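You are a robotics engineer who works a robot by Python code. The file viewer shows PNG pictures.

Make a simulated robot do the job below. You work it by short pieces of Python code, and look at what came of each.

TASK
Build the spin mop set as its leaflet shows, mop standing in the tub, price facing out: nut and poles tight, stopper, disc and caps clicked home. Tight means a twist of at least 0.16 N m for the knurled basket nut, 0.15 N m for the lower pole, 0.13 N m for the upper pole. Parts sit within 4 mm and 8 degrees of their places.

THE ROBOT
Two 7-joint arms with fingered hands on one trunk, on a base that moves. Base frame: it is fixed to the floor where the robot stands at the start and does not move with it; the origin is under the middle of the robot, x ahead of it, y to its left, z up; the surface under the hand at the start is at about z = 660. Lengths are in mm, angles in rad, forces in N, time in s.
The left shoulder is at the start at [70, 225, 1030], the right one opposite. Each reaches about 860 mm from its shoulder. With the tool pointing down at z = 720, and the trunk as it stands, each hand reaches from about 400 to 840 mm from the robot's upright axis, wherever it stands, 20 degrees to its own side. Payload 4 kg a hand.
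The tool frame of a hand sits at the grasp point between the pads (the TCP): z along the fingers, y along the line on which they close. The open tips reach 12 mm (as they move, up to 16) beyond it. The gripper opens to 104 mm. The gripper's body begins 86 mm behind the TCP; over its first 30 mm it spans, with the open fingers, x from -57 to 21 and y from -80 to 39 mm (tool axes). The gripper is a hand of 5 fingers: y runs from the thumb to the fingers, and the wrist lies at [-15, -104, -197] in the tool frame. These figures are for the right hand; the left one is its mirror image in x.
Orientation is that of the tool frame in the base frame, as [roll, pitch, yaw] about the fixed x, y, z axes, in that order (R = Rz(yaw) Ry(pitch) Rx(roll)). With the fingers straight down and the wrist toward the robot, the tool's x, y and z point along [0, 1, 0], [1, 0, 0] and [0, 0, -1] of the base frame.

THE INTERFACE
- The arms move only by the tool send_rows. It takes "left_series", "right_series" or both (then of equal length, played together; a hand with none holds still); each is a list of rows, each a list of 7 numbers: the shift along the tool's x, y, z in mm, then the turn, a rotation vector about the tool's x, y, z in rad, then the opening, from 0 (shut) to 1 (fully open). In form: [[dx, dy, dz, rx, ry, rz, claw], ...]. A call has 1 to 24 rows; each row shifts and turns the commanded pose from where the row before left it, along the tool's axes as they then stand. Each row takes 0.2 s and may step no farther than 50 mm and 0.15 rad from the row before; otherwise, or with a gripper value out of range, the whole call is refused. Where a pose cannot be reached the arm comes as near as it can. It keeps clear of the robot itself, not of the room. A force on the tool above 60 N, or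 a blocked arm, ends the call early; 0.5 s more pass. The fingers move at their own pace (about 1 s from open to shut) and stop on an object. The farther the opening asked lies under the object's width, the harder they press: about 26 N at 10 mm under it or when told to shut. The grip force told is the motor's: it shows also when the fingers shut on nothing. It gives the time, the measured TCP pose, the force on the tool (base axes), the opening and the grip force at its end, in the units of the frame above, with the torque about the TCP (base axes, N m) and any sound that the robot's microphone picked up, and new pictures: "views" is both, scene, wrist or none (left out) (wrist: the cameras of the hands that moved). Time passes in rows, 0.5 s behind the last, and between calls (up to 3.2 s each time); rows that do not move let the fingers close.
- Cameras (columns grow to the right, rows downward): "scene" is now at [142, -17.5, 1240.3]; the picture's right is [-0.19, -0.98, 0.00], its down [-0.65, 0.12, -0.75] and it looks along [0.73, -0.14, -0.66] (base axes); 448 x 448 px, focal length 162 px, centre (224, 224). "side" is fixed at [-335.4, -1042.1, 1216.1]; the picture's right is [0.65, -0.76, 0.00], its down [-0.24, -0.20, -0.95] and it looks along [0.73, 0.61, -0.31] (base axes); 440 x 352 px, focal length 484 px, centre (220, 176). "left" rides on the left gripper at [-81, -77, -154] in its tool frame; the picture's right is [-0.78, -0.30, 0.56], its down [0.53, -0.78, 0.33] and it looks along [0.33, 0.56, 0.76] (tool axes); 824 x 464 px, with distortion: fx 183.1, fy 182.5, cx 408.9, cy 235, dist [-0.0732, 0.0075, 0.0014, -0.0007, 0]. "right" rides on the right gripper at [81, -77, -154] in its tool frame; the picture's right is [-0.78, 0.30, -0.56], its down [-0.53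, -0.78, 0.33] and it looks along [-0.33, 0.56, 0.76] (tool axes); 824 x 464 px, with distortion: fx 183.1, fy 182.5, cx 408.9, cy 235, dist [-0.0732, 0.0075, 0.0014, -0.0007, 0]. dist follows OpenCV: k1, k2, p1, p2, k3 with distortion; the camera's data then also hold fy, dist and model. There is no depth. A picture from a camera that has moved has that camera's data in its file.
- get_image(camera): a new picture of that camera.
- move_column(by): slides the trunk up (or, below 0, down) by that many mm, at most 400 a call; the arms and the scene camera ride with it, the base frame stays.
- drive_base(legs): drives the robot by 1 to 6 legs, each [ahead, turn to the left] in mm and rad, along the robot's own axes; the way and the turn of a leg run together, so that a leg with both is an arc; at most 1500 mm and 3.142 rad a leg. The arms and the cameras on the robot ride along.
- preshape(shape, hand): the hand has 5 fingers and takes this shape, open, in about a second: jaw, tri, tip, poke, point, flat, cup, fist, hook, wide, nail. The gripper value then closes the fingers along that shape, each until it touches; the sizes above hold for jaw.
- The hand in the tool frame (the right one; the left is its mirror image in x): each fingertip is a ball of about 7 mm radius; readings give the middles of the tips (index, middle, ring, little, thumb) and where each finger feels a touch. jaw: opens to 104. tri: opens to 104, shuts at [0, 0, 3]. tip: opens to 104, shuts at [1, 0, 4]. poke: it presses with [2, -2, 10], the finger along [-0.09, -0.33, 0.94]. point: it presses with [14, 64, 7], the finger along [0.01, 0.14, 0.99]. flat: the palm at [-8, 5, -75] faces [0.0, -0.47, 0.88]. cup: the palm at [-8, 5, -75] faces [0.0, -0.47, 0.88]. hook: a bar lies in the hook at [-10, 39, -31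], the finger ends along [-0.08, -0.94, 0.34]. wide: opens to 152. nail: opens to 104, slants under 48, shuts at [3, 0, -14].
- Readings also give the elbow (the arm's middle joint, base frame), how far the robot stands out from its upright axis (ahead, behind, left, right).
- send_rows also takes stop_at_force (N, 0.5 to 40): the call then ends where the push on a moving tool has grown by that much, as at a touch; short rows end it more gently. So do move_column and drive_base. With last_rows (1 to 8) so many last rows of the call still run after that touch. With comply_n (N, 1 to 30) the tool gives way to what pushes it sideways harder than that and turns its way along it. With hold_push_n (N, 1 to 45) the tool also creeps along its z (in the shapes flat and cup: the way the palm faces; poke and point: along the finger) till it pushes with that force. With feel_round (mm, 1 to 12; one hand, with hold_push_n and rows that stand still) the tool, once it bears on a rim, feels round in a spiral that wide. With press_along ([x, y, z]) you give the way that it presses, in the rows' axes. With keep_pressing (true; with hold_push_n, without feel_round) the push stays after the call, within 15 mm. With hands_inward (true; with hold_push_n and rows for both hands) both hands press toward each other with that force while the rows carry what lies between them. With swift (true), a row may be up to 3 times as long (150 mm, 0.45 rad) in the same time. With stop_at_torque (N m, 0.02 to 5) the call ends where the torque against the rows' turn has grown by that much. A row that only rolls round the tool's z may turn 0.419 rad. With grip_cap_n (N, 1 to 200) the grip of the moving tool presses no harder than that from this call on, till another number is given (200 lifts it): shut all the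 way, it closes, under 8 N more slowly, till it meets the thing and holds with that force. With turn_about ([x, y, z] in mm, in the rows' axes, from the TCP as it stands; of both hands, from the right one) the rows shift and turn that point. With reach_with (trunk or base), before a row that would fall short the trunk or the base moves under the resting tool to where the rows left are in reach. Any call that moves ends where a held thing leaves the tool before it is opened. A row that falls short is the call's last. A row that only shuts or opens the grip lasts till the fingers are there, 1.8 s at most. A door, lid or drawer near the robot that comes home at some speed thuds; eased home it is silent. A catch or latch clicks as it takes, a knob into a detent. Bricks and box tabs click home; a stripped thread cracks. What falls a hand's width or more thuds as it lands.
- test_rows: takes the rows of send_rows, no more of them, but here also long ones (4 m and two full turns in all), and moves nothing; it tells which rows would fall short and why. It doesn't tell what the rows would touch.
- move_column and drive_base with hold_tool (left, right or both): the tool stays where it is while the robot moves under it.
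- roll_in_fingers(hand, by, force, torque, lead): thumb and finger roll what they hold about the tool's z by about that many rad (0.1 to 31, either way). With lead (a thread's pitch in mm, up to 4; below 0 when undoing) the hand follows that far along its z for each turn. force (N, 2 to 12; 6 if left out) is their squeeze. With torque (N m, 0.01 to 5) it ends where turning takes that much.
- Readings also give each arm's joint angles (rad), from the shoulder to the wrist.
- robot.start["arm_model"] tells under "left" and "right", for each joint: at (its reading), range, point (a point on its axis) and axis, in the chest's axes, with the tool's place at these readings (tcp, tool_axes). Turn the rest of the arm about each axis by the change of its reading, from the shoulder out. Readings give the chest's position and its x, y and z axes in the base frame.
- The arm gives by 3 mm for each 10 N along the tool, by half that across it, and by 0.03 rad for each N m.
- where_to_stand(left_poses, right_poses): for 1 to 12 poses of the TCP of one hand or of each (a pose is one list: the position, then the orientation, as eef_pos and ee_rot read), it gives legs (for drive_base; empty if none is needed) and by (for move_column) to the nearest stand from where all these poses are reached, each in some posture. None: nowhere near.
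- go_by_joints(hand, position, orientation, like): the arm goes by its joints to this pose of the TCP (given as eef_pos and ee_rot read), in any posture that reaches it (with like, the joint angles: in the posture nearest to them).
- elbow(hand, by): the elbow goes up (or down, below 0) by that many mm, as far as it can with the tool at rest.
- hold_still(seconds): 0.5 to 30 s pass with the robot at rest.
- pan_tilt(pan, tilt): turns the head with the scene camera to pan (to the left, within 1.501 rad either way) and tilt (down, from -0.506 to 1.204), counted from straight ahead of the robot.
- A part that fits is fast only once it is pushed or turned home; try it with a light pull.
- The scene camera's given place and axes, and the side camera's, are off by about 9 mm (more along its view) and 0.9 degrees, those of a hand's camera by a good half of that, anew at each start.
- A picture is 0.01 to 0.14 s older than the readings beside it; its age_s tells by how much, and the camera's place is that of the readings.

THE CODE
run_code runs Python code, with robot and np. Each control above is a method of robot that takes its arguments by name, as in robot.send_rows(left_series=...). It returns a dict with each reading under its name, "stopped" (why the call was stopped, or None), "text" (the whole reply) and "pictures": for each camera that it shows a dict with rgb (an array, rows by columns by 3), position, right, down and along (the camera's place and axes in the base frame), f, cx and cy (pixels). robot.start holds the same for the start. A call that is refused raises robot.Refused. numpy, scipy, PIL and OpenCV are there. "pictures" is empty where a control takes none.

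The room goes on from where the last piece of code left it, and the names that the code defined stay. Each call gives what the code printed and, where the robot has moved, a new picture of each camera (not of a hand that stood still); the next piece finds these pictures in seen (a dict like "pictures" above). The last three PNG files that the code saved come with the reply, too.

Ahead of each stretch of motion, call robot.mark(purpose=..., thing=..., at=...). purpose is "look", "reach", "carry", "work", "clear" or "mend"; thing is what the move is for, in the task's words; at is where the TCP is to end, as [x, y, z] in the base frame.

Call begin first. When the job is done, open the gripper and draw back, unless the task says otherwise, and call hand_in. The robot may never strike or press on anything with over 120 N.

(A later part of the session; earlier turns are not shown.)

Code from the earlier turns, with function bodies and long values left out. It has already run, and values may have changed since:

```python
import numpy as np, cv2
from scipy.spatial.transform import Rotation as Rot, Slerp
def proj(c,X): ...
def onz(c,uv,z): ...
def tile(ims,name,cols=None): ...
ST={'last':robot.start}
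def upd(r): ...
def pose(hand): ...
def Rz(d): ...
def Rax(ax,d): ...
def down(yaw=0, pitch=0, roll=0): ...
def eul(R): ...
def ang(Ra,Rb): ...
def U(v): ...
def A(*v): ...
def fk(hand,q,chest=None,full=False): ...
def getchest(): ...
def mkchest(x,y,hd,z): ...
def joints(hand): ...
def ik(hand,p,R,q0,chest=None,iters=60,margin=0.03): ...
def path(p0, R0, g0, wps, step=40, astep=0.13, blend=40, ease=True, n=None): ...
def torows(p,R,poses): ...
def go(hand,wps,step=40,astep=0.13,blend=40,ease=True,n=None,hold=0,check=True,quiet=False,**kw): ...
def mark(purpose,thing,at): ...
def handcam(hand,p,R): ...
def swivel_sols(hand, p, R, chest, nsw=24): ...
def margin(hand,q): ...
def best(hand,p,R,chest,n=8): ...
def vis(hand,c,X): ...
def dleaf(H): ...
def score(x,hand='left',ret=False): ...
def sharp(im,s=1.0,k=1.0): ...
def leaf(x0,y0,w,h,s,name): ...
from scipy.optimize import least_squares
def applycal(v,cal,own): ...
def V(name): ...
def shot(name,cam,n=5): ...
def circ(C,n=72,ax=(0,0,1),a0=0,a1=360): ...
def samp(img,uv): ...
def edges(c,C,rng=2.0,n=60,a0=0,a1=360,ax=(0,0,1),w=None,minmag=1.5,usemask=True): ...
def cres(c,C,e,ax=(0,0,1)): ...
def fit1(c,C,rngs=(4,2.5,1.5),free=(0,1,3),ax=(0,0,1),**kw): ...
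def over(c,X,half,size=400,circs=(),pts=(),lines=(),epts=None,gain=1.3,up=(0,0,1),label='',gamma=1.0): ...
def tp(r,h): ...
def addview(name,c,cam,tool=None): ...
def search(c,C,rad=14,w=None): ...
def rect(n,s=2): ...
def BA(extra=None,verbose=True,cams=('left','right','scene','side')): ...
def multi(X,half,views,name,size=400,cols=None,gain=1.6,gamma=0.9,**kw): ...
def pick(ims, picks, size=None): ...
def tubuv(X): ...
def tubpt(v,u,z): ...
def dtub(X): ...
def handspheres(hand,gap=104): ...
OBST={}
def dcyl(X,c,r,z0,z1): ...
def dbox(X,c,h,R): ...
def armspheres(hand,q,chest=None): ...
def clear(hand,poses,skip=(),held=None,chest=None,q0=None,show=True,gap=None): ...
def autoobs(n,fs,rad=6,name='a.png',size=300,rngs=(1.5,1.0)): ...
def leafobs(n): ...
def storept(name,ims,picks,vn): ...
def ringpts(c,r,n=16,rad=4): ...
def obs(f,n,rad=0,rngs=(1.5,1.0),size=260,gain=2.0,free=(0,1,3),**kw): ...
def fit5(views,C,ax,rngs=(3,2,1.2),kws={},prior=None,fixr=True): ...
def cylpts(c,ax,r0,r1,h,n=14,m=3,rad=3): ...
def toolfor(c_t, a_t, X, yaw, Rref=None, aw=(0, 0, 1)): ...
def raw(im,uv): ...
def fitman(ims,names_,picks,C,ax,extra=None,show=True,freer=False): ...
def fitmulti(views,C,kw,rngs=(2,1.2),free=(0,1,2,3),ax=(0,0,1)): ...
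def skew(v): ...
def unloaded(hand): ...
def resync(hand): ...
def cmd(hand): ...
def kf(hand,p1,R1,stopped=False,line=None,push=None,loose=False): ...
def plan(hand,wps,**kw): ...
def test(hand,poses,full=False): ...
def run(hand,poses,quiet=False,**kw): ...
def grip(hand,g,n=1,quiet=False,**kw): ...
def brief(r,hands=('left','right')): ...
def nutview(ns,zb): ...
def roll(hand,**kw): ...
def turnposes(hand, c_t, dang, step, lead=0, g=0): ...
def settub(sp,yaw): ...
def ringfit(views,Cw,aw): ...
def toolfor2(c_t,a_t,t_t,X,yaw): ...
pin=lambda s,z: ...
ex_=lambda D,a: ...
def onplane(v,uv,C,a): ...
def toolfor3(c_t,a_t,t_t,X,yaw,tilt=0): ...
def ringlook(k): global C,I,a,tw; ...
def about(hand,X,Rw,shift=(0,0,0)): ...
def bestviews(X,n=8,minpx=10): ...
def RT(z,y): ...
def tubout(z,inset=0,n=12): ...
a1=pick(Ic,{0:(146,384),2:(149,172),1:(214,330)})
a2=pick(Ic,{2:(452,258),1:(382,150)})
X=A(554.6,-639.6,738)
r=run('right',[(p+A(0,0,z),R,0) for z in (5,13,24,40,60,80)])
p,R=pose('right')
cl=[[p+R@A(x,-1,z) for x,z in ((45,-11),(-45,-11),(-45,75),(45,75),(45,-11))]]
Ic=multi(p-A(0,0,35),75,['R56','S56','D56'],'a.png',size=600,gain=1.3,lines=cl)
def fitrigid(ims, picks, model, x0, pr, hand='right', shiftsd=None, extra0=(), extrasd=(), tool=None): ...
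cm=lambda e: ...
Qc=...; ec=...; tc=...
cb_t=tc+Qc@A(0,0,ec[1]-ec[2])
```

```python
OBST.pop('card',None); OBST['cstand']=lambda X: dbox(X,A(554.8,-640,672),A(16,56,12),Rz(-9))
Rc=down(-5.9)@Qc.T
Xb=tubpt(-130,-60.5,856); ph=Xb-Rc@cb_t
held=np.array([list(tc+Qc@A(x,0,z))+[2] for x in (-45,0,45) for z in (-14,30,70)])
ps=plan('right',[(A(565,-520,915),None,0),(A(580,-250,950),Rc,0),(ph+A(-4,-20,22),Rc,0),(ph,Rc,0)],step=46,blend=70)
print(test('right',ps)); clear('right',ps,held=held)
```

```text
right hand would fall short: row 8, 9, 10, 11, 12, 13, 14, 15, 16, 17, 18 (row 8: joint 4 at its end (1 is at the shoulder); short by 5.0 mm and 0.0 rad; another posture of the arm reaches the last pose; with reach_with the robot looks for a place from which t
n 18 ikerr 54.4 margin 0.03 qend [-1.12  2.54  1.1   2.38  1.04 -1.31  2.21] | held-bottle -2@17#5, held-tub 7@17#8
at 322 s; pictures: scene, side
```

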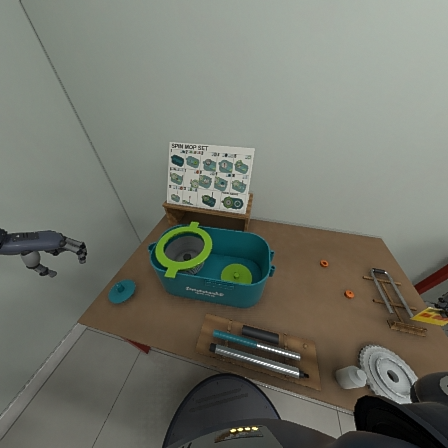

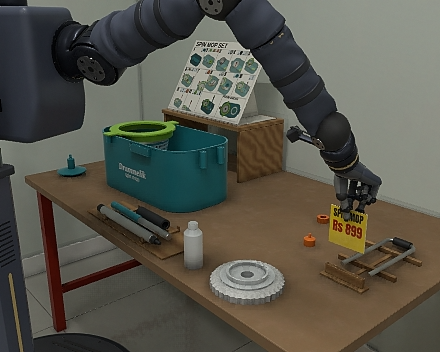

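```python
OBST['bottle']=lambda X: dcyl(X,(392.6,-338.3),22,660,766)
OBST['mop']=lambda X: dcyl(X,(408.7,-483),83,660,696)
OBST['disc']=lambda X: np.minimum(dcyl(X,(608.8,485.7),52,660,680),dcyl(X,(608.8,485.7),13,660,741))
OBST['hsock']=lambda X: np.minimum(dcyl(X,tubpt(35,-241,0),11,790,846),dcyl(X,tubpt(-35,-241,0),11,790,846))
OBST['poles']=lambda X: dbox(X,A(440,-75,680),A(65,165,20),Rz(-9.3))
ps=plan('right',[(A(640,-540,890),None,0),(A(725,-330,950),Rc,0),(A(690,-90,955),Rc,0),(ph+A(4,-6,22),Rc,0),(ph,Rc,0)],step=46,blend=90)
print(test('right',ps)); clear('right',ps,held=held)
```

```text
right hand would fall short: row 17, 18, 19 (row 17: joint 1, 2 at its end (1 is at the shoulder); short by 9.0 mm and 0.0 rad; another posture of the arm reaches the last pose; with reach_with the robot looks for a place from which the rows are in reach)
n 19 ikerr 54.4 margin 0.03 qend [-1.12  2.54  1.1   2.38  1.04 -1.31  2.21] | held-tub 7@18#8, held-hsock 34@11#8
at 322 s; pictures: scene, side
```

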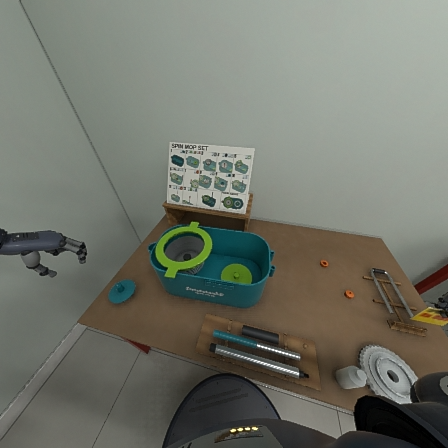

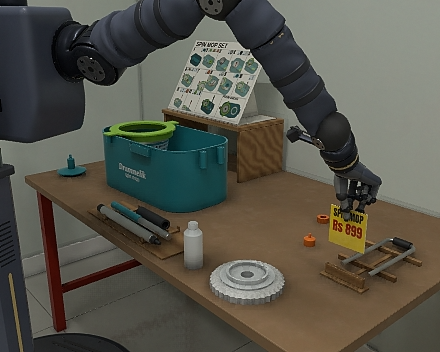

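```python
for dz in (100,130):
    ch=(getchest()[0]+A(0,0,dz),getchest()[1]); p,R=cmd('right')
    for wps in ([(A(610,-330,950),Rc,0),(ph+A(0,-20,22),Rc,0),(ph,Rc,0)],[(A(680,-330,950),Rc,0),(ph+A(6,-20,22),Rc,0),(ph,Rc,0)]):
        ps=path(p+A(0,0,dz),R,0,wps,step=46,blend=120); clear('right',ps,held=held,chest=ch)
        print(test('right',[(a-A(0,0,dz),b,c) for a,b,c in ps]))
print(ST['last']['right_elbow'])
```

```text
n 17 ikerr 19.1 margin 0.03 qend [ 0.19 -0.01 -0.73  2.18 -0.5  -1.91  0.84] | held-tub 7@16#8, held-hsock 54@10#8
right hand would fall short: row 10, 11, 12, 13, 14, 15, 16 (row 10: joint 4 at its end (1 is at the shoulder); short by 34.0 mm and 0.0 rad; another posture of the arm reaches the last pose; with reach_with the robot looks for a place from which the rows are 
n 17 ikerr 0.1 margin 0.03 qend [ 1.03  0.42 -1.51  2.18  0.4  -1.96  1.89] | held-tub 7@16#8, held-hsock 29@10#8
every row is in reach
n 17 ikerr 6.6 margin 0.03 qend [ 0.96  0.43 -1.52  2.14  0.31 -1.91  1.87] | held-tub 7@16#8, held-hsock 54@10#8
every row is in reach
n 17 ikerr 0.0 margin 0.05 qend [ 0.81  0.41 -1.38  2.14  0.18 -1.95  1.72] | held-tub 7@16#8, held-hsock 29@10#8
every row is in reach
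[295.2, -511.6, 1255.6]
at 322 s; pictures: scene, side
```

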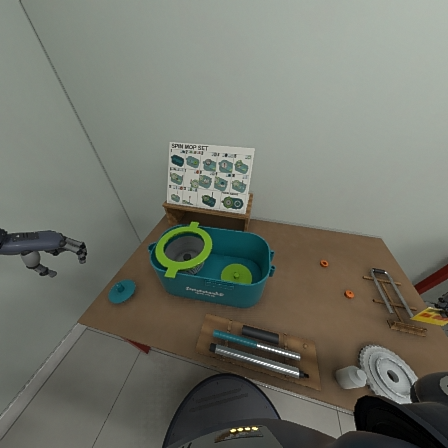

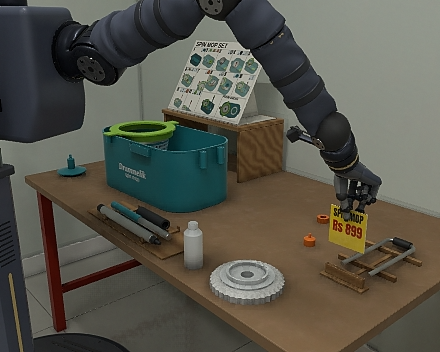

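```python
mark('carry','price card',tubpt(-129.5,-60,896))
r=upd(robot.move_column(by=130)); resync('right'); resync('left')
ps=plan('right',[(A(660,-330,952),Rc,0),(ph+A(4,-20,20),Rc,0),(ph,Rc,0)],step=46,blend=120)
t=test('right',ps+[(ph-A(0,0,36),Rc,0)]); print(t); clear('right',ps,held=held)
if t.startswith('every'):
    r=run('right',ps+[ps[-1]])
    shot('R57','right'); shot('D57','side'); shot('S57','scene'); shot('L57','left')
    p,R=pose('right'); M=cm(ec)
    cl=[[p+R@(tc+Qc@M[k]) for k in ('TL','TR','BR','BL','TL')],[tubpt(-130,-14,840),tubpt(-130,-107,840)]]
    Ic=multi(tubpt(-130,-60,860),75,['R57','S57','D57','L57'],'a.png',size=700,cols=2,gain=1.8,lines=cl)
```

```text
every row is in reach
n 17 ikerr 0.0 margin 0.05 qend [ 0.82  0.41 -1.38  2.14  0.2  -1.95  1.73] | held-tub 7@16#8, held-hsock 33@10#8
  | right joints allow a turn about the tool's z of: [0.873, -4.887]
right p [588.2, 58.8, 931.1] z [0.052, 0.036, -0.998] yaw -5.7 F [-0.6, 0.5, -0.1] T [-0.06, -0.02, 0.02] gap 0.3 gf 26.1
    q [0.855, 0.417, -1.408, 2.136, 0.229, -1.943, 1.761] t 328.1 chest z 1271.4 touch [[6.9, -0.3, 3.8], [-11.1, 2.4, 2.8], None, None, [-1.9, -0.7, 2.5]]
    cmd [587.92  58.74 930.59]
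at 328 s; pictures: scene, right, left, side, a.png
```

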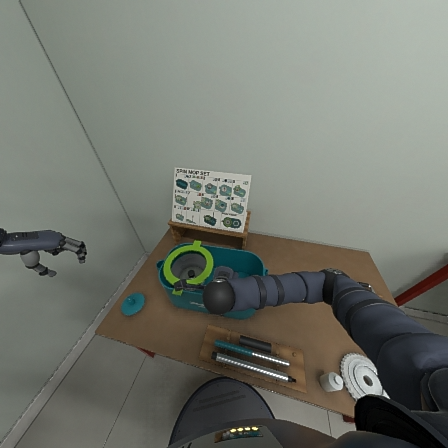

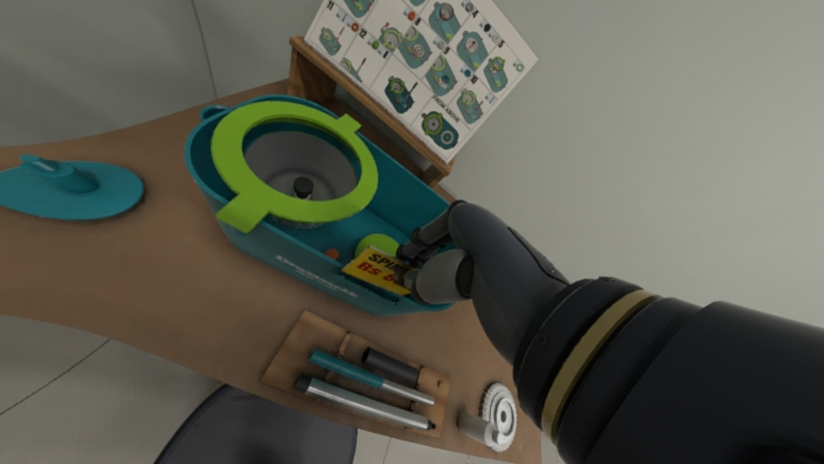

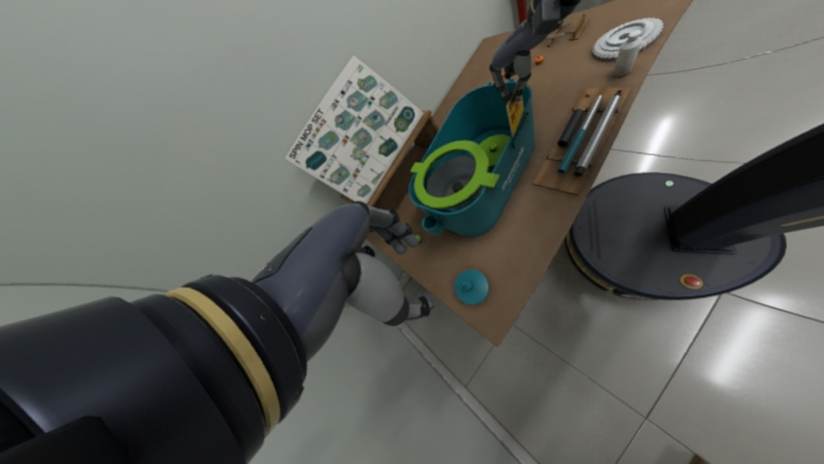

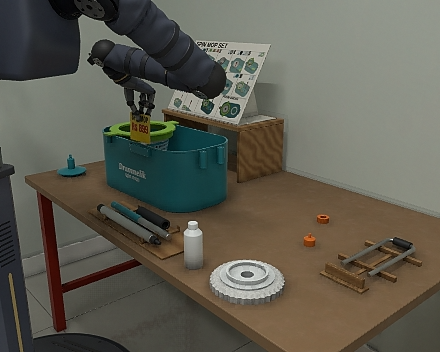

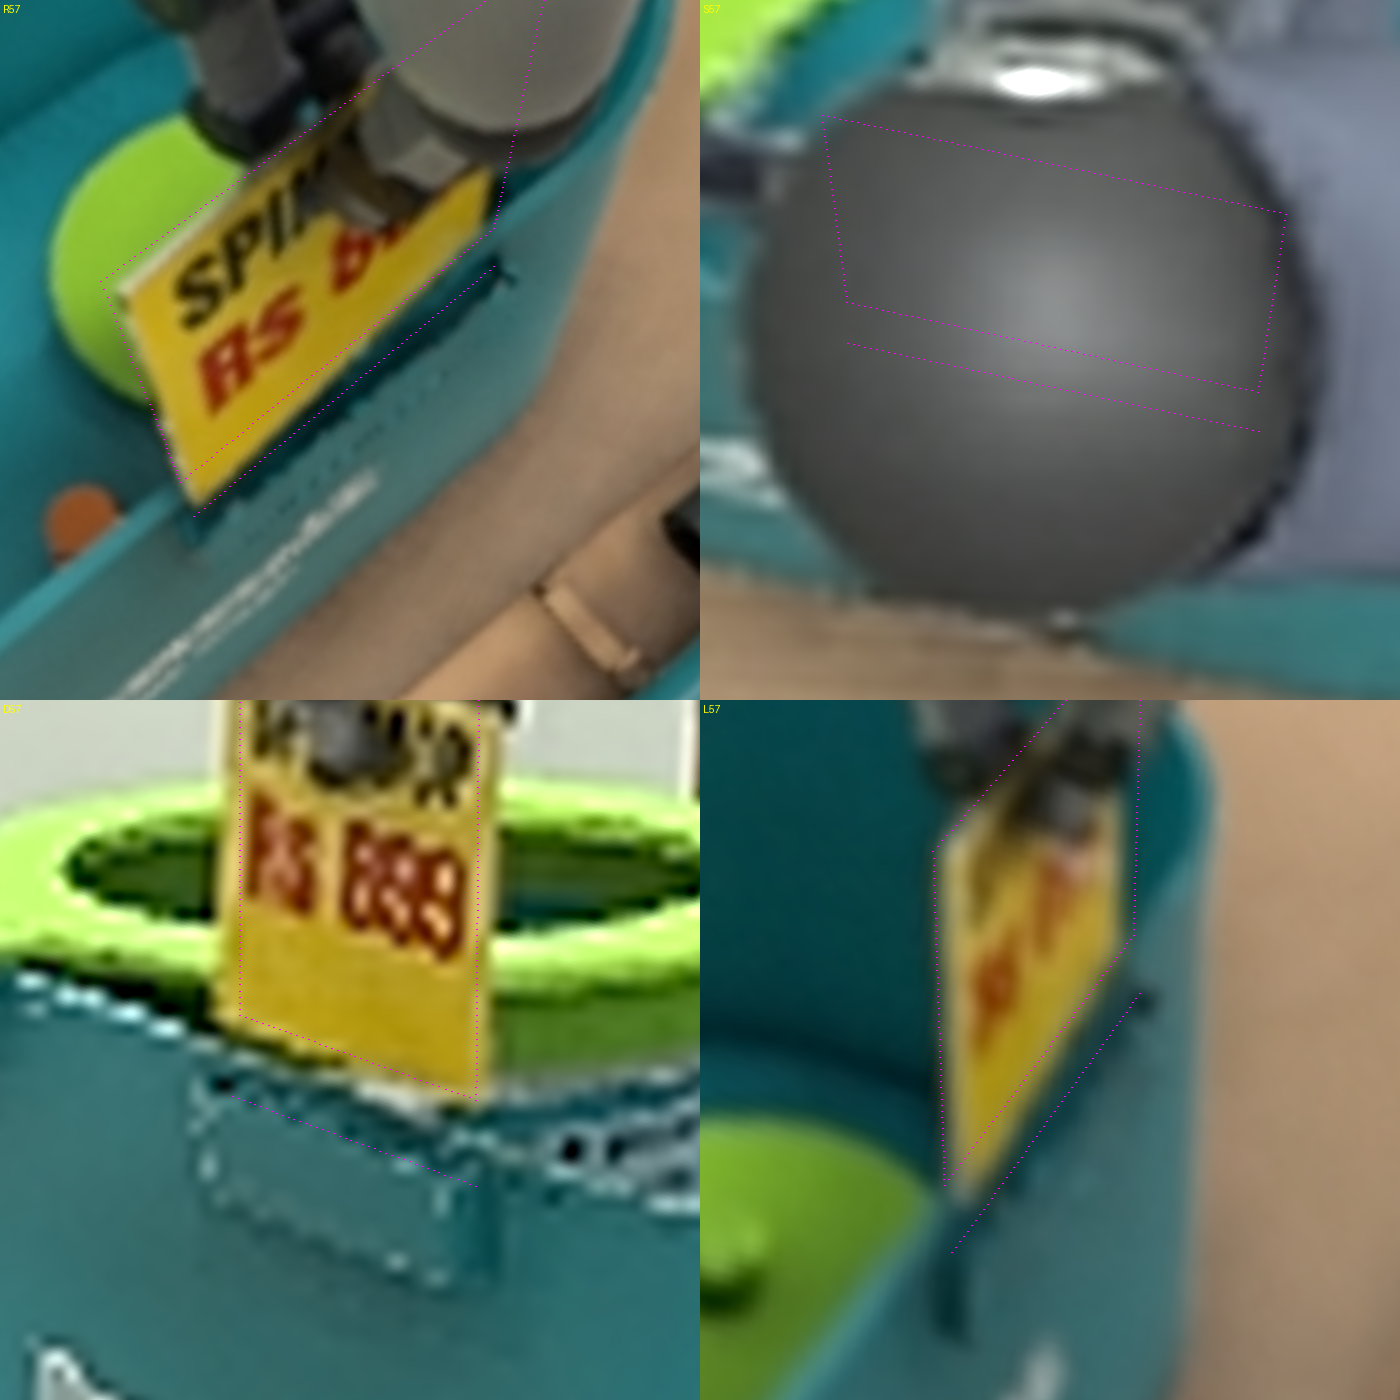

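```python
print(ST['last']['right_fingertips'])
tc,Qc,ec=fitrigid(Ic,{0:{'TL':(125,298,.5),'BL':(198,504,.5),'BR':(484,224,.7)},3:{'TL':(247,152,2),'BL':(263,497,1.5),'BR':(417,255,2)},2:{'BL':(219,320,1.5),'BR':(485,408,1.5)}},cm,[-0.6,-0.5,3,2.8,-2.2,0.6],[1.5,0.7,0.01,4,3,6],shiftsd={0:0.5,3:3,2:3},extra0=[90.8,85,15],extrasd=[0.8,1,1.5])
cb_t=tc+Qc@A(0,0,ec[1]-ec[2]); print(cb_t); M=cm(ec); p,R=pose('right')
print(tubuv([p+R@(tc+Qc@M[k]) for k in ('TL','TR','BR','BL')]))
cl=[[p+R@(tc+Qc@M[k]) for k in ('TL','TR','BR','BL','TL')]]
Ip=[over(V(n),tubpt(-130,u,838),22,400,gain=g,label=n,gamma=0.85) for u in (-14,-107) for n,g in (('R57',3.5),('R53',2.8),('R52',2.8),('R44',2.4))]
tile(Ip,'a.png',4)
```

```text
[[7.0, 4.0, 4.9], [-11.3, 6.5, 2.8], [-25.4, -4.3, -65.5], [-36.5, -5.4, -71.2], [-2.8, -6.2, 1.6]]
pose [-1.06 -0.76  3.    4.03 -1.33 -4.84] extra [90.89 85.11 14.58] sd [0.68 0.61 0.01 0.5  0.4  0.51 0.63 0.93 1.12] shifts [-0.16 -0.05 -0.02  0.05 -0.16 -0.49  0.83  0.8  -0.47] cost 2.0
[-2.9  -5.64 73.34]
[[-132.43  -15.65  943.37]
 [-124.24 -106.15  941.87]
 [-126.   -104.9   856.79]
 [-134.19  -14.39  858.29]]
at 328 s; pictures: a.png
```

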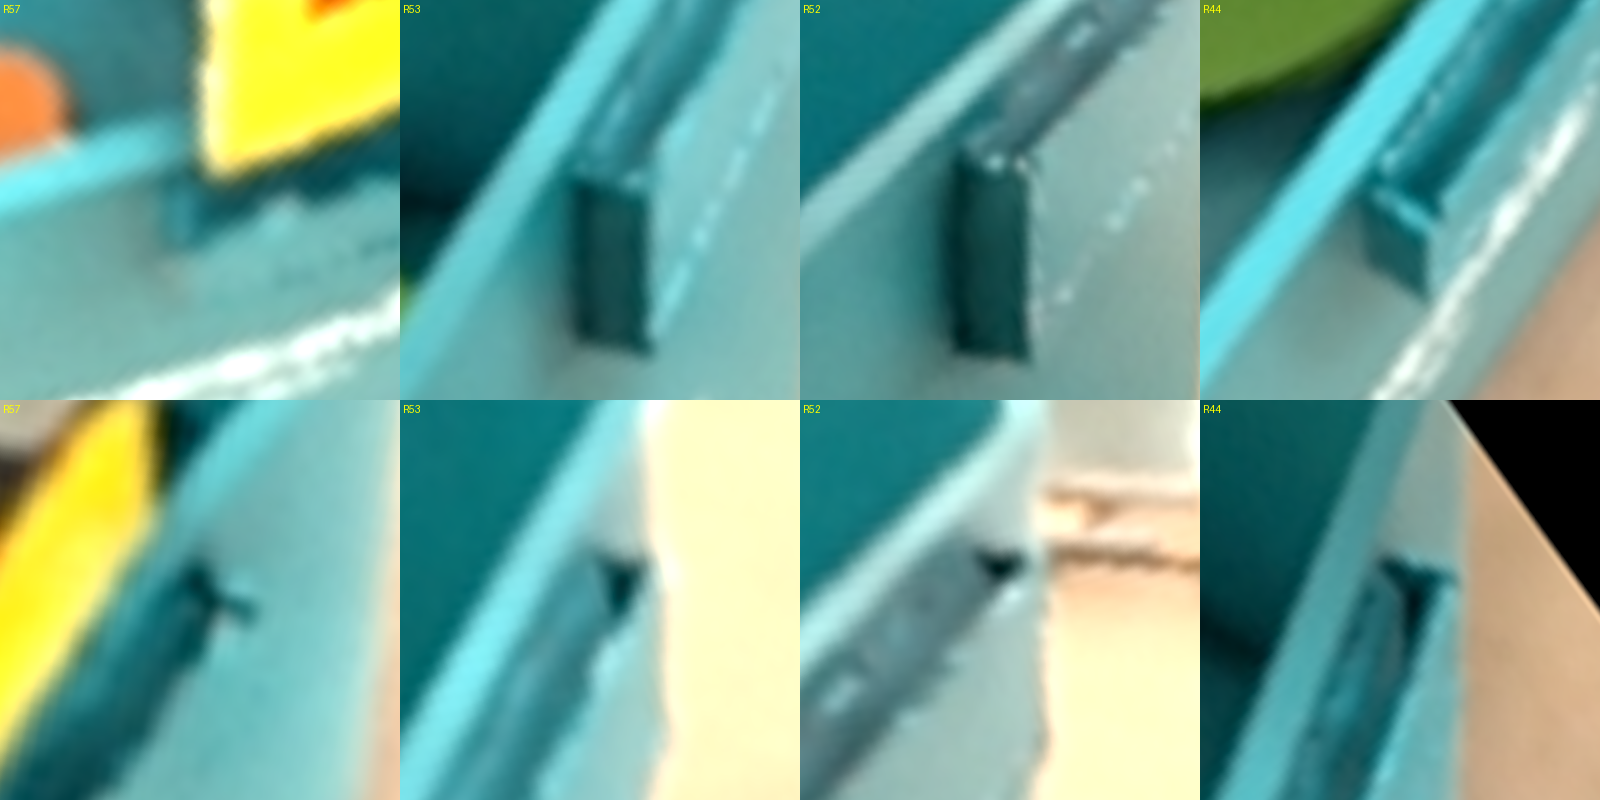

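```python
e1=pick(Ip,{0:(175,212),1:(211,183),2:(195,163)}); e2=pick(Ip,{4:(222,185),5:(222,160),6:(200,155)})
print(e1,tubuv(e1[0])); print(e2,tubuv(e2[0]))
for im,uv in ((Ip[0],(175,212)),(Ip[4],(222,185))):
    print([tubuv(onz(im.v,uv,z))[0] for z in (840,842,844)])
I=[over(V('R57'),tubpt(-130,-60,842),62,900,gain=3,gamma=0.85,lines=[[tubpt(v,-13,841),tubpt(v,-108,841)] for v in (-126,-136)]+[tubout(849.5)]+[[tubpt(-126,u,841),tubpt(-136,u,841)] for u in (-13,-108)]),over(V('R53'),tubpt(-130,-60,842),45,900,gain=2.5,gamma=0.85,lines=[[tubpt(v,-13,841),tubpt(v,-108,841)] for v in (-126,-136)]+[tubout(849.5)])]
tile(I,'a.png')
```

```text
(array([588.45, 108.4 , 843.58]), [4.2068129069525035, 6.670258306391625, 10.658718712801818]) [[-131.88  -10.29  843.58]]
(array([578.71,  11.7 , 842.8 ]), [8.35285192291764, 6.97633059346837, 15.157800762752101]) [[-131.63 -107.49  842.8 ]]
[array([-131.17,  -10.8 ,  840.  ]), array([-131.81,  -10.62,  842.  ]), array([-132.45,  -10.43,  844.  ])]
[array([-131.68, -108.93,  840.  ]), array([-132.31, -107.94,  842.  ]), array([-132.94, -106.95,  844.  ])]
at 328 s; pictures: a.png
```

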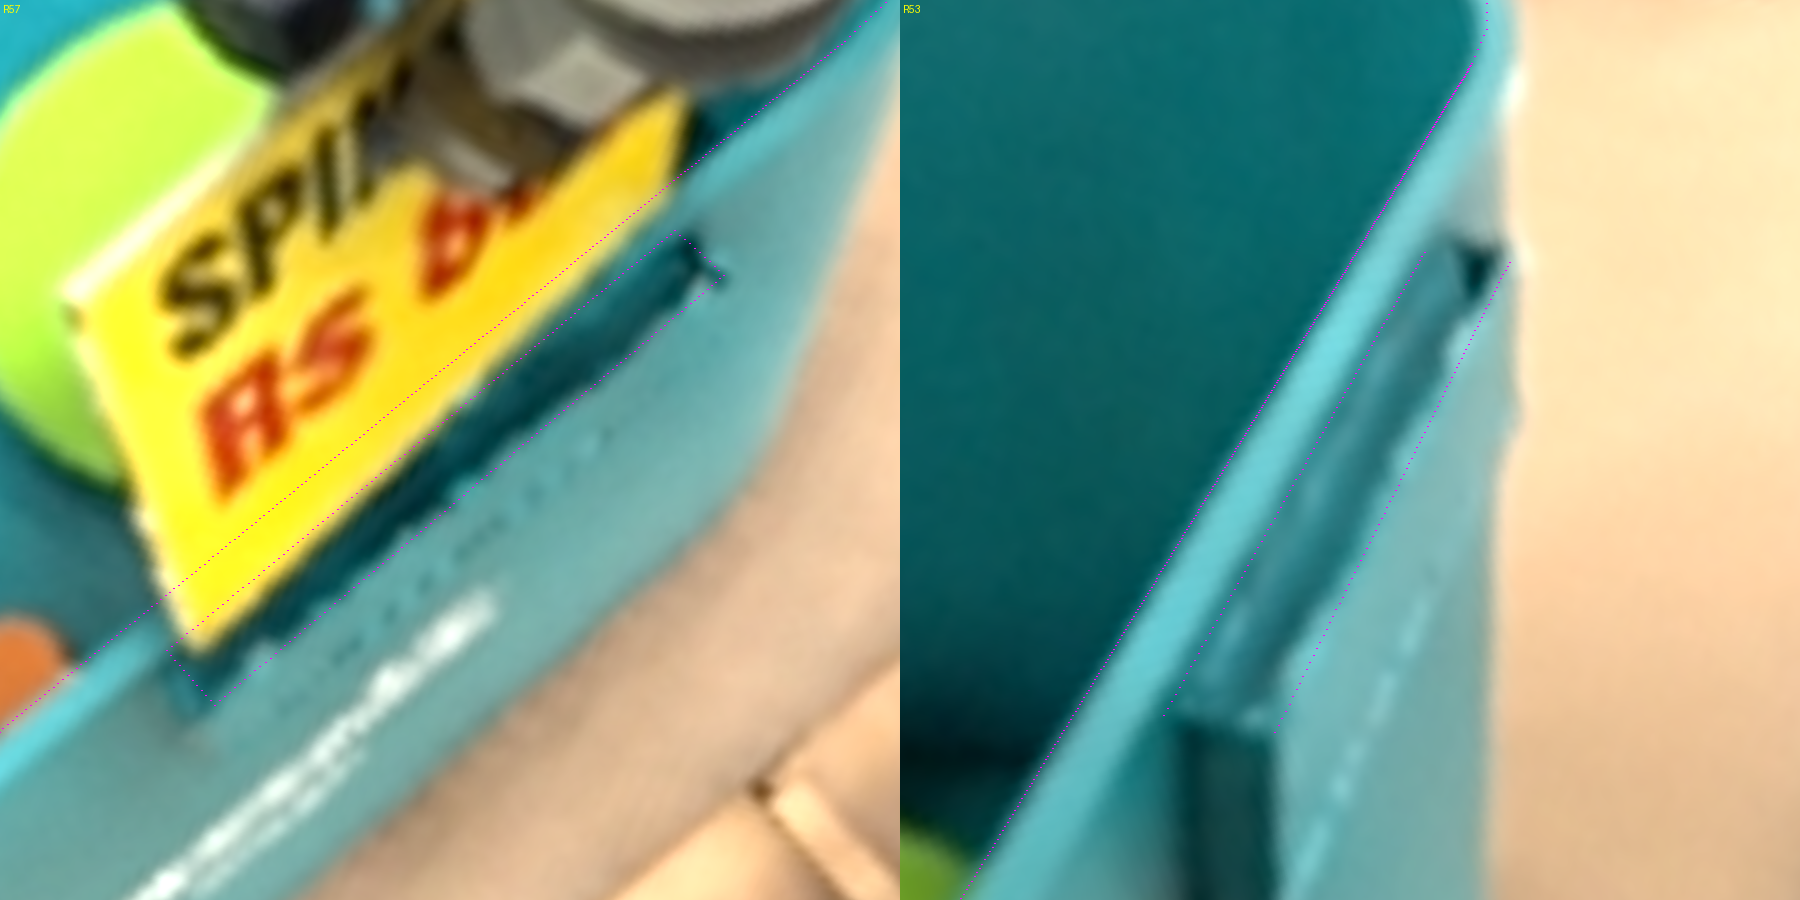

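```python
Rc=down(-5.8)@Qc.T
pm,Rm=pose('right'); pc_,Rc_=cmd('right'); off=pc_-pm; print(off)
tgt=lambda z: tubpt(-131.8,-59.4,z)-Rc@cb_t+off*0.5
p,R=cmd('right')
ps=path(p,R,0,[(tgt(851),Rc,0)],n=3,ease=False)+[(tgt(z),Rc,0) for z in (848,845,842,839,836,833)]
r=run('right',ps,stop_at_force=3); print(r['right_fingertips'])
shot('R58','right'); shot('D58','side'); shot('L58','left')
p,R=pose('right'); cl=[[p+R@(tc+Qc@M[k]) for k in ('TL','TR','BR','BL','TL')]]
Ic=multi(tubpt(-130,-60,860),70,['R58','D58','L58'],'a.png',size=600,cols=3,gain=2.2,lines=cl)
```

```text
[-0.28 -0.06 -0.51]
  | right joints allow a turn about the tool's z of: [0.873, -1.92]
right p [584.7, 60.1, 906.5] z [0.073, 0.013, -0.997] yaw -10.8 F [-0.7, -0.2, -0.8] T [-0.01, -0.03, -0.01] gap 0.3 gf 26.2
    q [0.887, 0.375, -1.52, 2.066, 0.229, -1.967, 1.915] t 330.4 chest z 1271.4 touch [[6.2, -0.1, 4.0], [-11.4, 2.3, 3.2], None, None, [-2.1, -0.7, 2.4]]
    cmd [584.55  60.22 906.44]
[[7.0, 4.0, 4.9], [-11.3, 6.5, 2.8], [-25.4, -4.3, -65.5], [-36.5, -5.4, -71.2], [-2.8, -6.2, 1.6]]
at 330 s; pictures: scene, right, side, a.png
```

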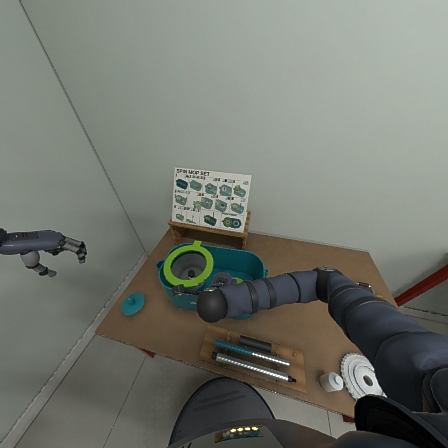

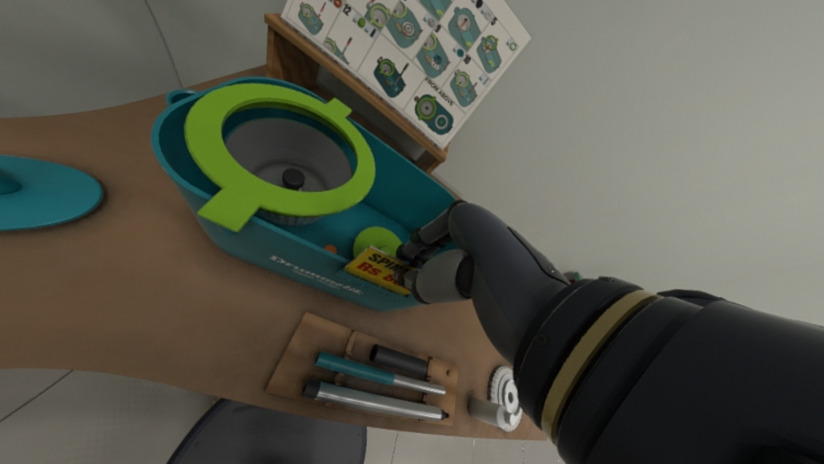

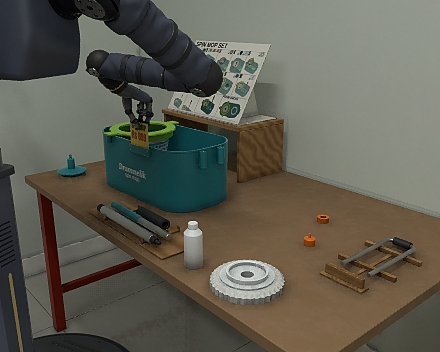

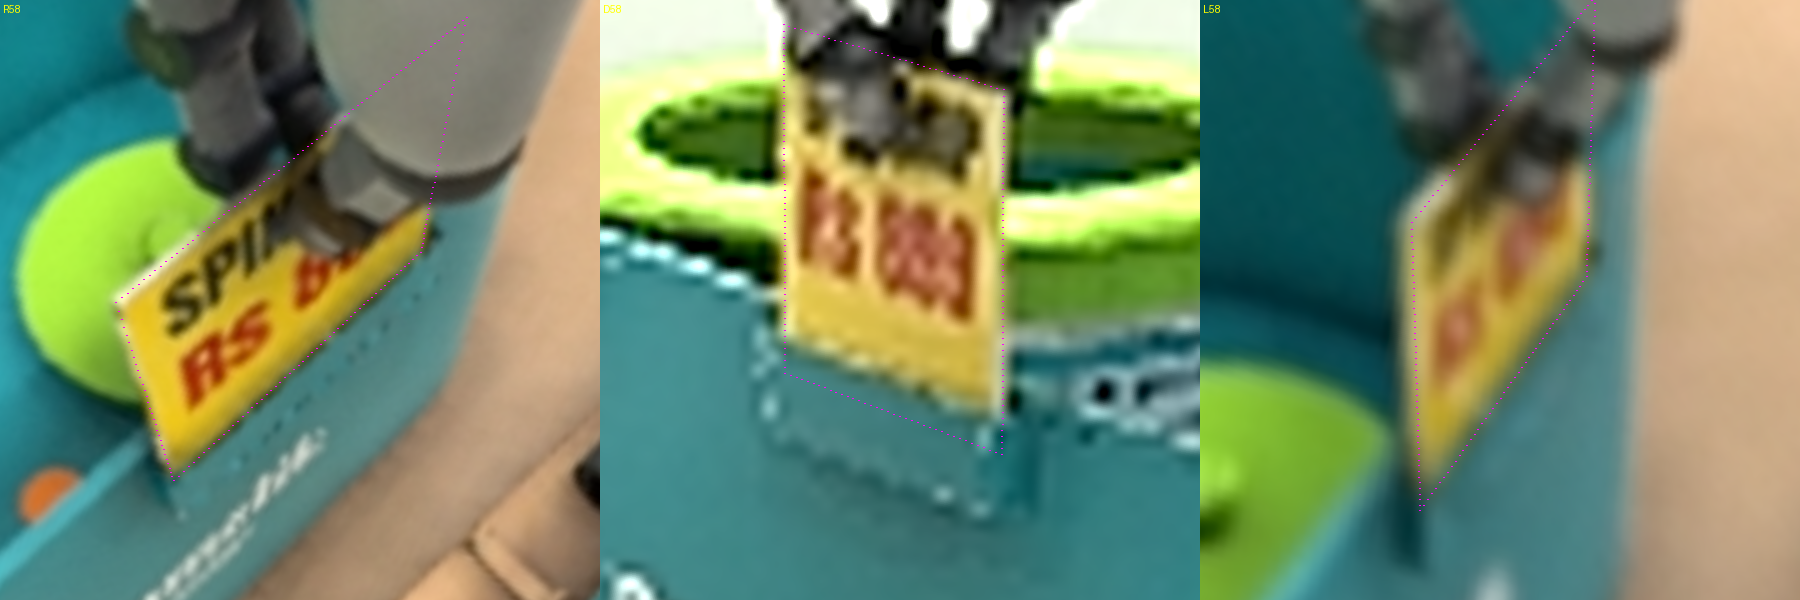

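```python
p,R=cmd('right')
r=run('right',[(p-A(0,0,z),R,0) for z in (3,6,8,10,11.5,13,14.5)],stop_at_force=2.5)
print((cmd('right')[0]+cmd('right')[1]@cb_t))
Ih=multi(A(690,-665,680),125,['R54','R55','R56','D57','S54','S57'],'a.png',size=600,cols=3,gain=1.4)
```

```text
| right joints allow a turn about the tool's z of: [0.873, -1.92]
  | stopped in row 5 (right hand): the force on the tool changed by as much as was asked; the commanded pose now lies on the row's line, as far along as the tool got
right p [582.5, 60.0, 896.8] z [0.073, 0.012, -0.997] yaw -10.9 F [-0.4, 0.0, 0.0] T [-0.03, 0.02, 0.0] gap 0.3 gf 26.6
    q [0.871, 0.379, -1.529, 2.053, 0.211, -1.95, 1.918] t 331.9 chest z 1271.4 touch [[7.0, -0.7, 4.6], [-11.0, 2.0, 2.5], None, None, [-1.1, -0.7, 3.3]]
    cmd [583.45  60.1  896.8 ]
[582.74  59.24 823.2 ]
at 332 s; pictures: scene, right, side, a.png
```

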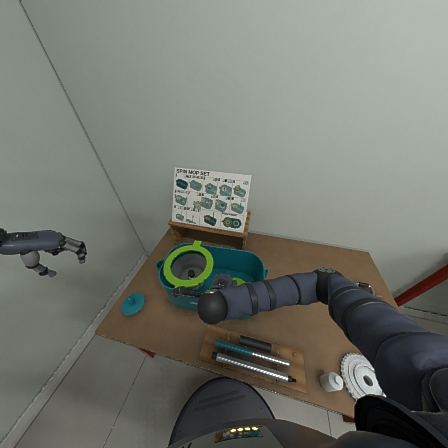

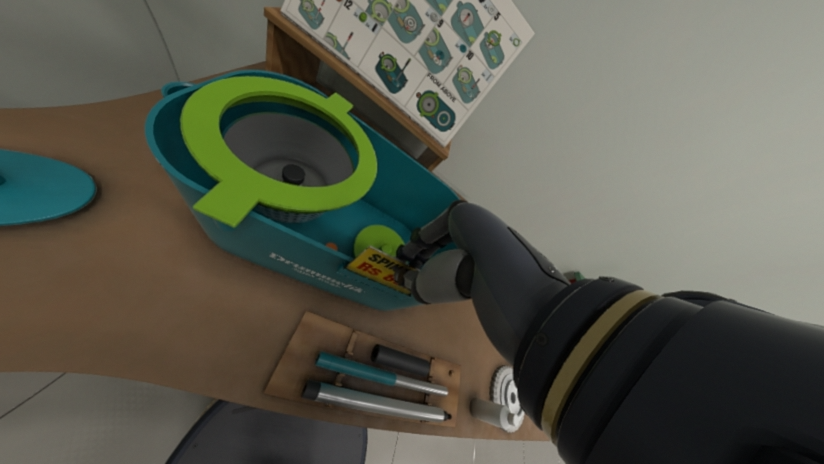

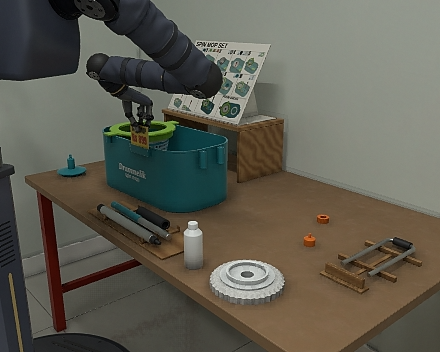

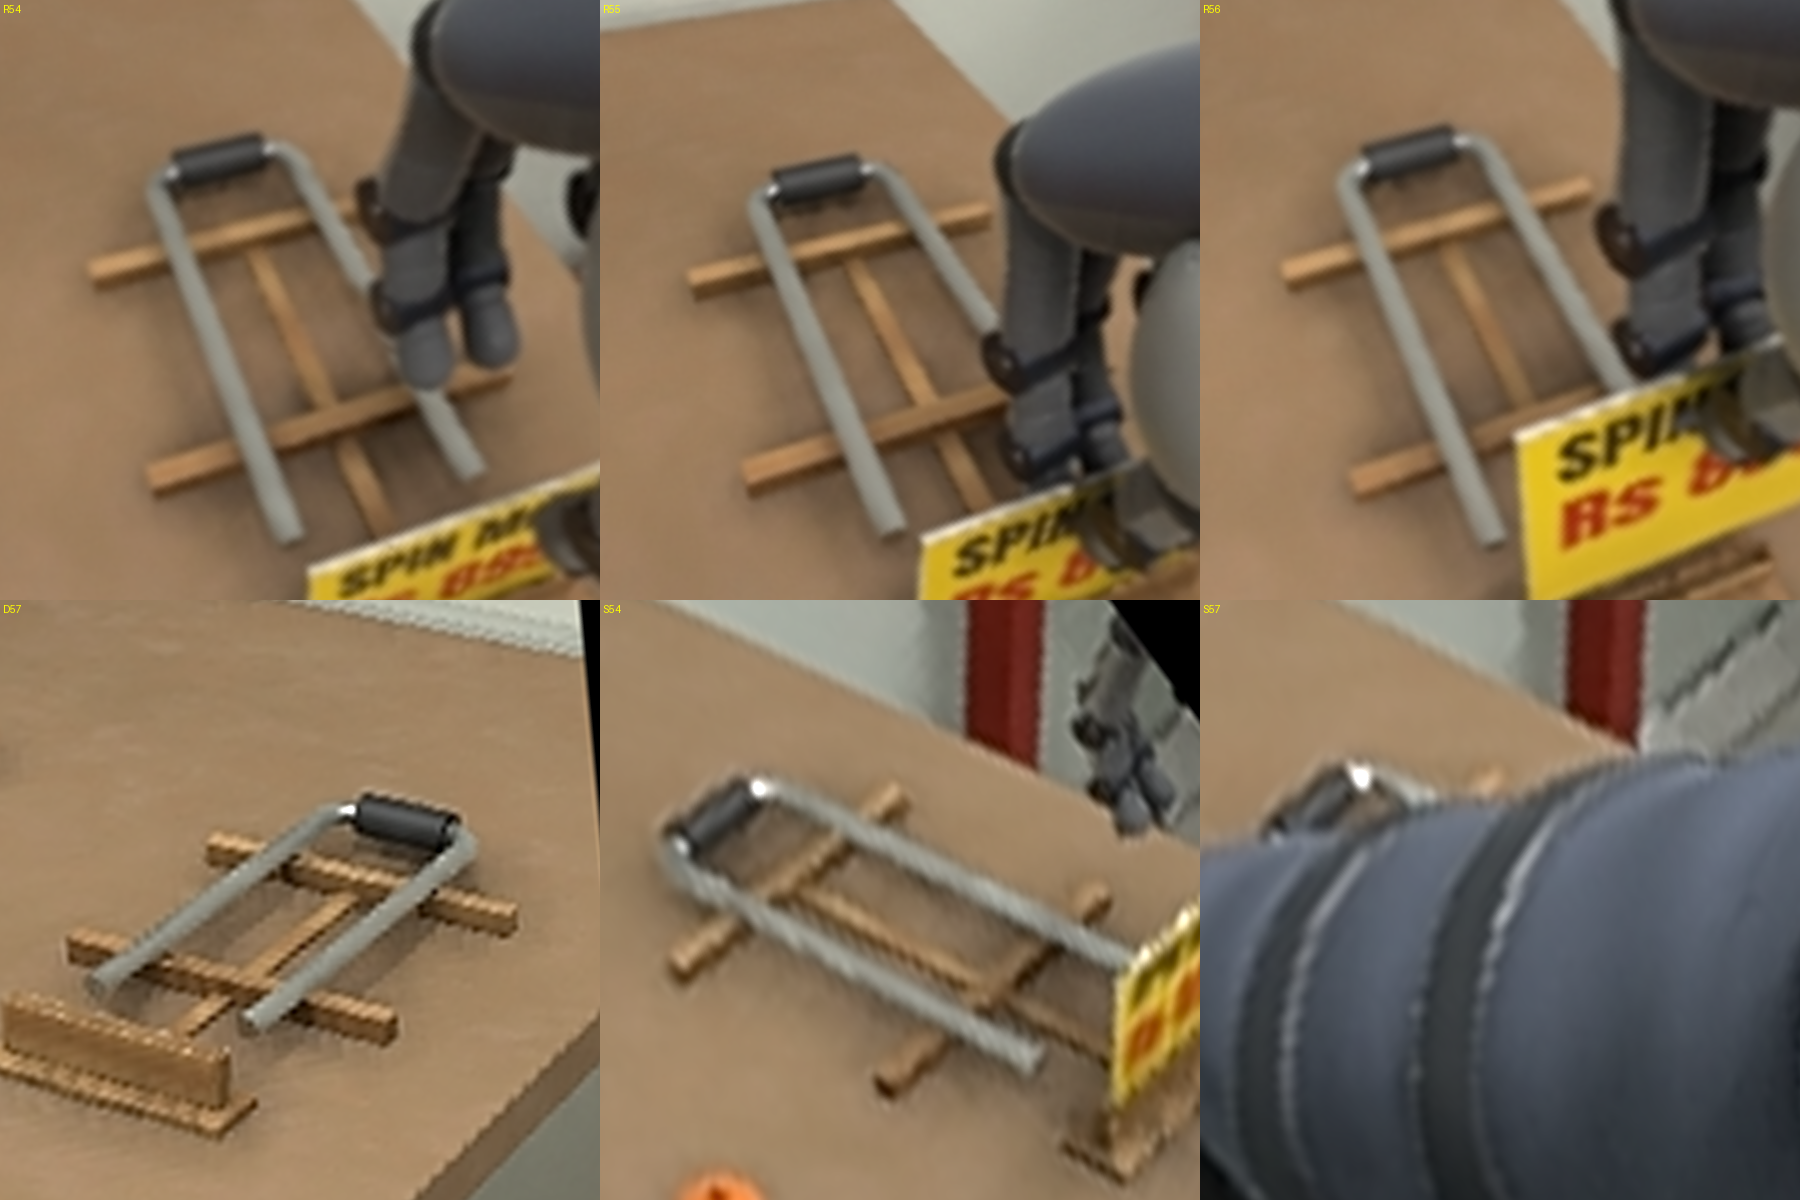

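```python
hL=pick(Ih,{0:(289,539),1:(292,530),2:(293,541),3:(97,385),4:(435,461)}); hR=pick(Ih,{0:(474,473),3:(250,421)})
hG=pick(Ih,{0:(219,158),1:(218,177),2:(209,151),3:(408,218),4:(122,220)})
print(hL,hR,hG,sep='\n')
print(bestviews(A(392.6,-338.3,740),12)); print(bestviews(A(655,-480,675),12))
bc=[(392.6,-338.3,766,12),(392.6,-338.3,754,12),(392.6,-338.3,740,21.5),(392.6,-338.3,660,21.5)]
Ib=multi(A(392.6,-338.3,720),65,['D58','R57','R58','S54','R26','R27','R42','R43'],'a.png',size=420,cols=4,gain=1.3,circs=bc)
Ih2=multi(tubpt(0,256,805),50,['R53','R52','R51','L54','L57','L53','S54','S57'],'b.png',size=420,cols=4,gain=2.0,circs=[tuple(tubpt(0,256,813))+(27,)])
```

```text
(array([ 602.11, -611.08,  673.94]), [1.0656182169191384, 3.4538190706768983, 4.10691269092956, 1.9103568401847415, 5.718382841075306])
(array([ 590.82, -680.9 ,  675.45]), [0.28790115684879247, 0.2660059535740027])
(array([ 789.57, -677.17,  677.53]), [1.8088702893688706, 3.2069656758526777, 5.817229289887295, 5.755923539205691, 9.884661750315772])
[('R43', np.float64(4.37)), ('R42', np.float64(4.06)), ('R26', np.float64(1.76)), ('L6', np.float64(0.6)), ('L36', np.float64(0.57)), ('L35', np.float64(0.57)), ('L33', np.float64(0.57)), ('L28', np.float64(0.57)), ('L30', np.float64(0.57)), ('L34', np.float64(0.57)), ('L52', np.float64(0.57)), ('L53', np.float64(0.57))]
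[('R55', np.float64(0.88)), ('R54', np.float64(0.73)), ('R32', np.float64(0.72)), ('R27', np.float64(0.69)), ('R56', np.float64(0.68)), ('R42', np.float64(0.67)), ('R43', np.float64(0.66)), ('R31', np.float64(0.62)), ('R26', np.float64(0.62)), ('D0', np.float64(0.4)), ('D58', np.float64(0.4)), ('D57', np.float64(0.4))]
at 332 s; pictures: a.png, b.png
```

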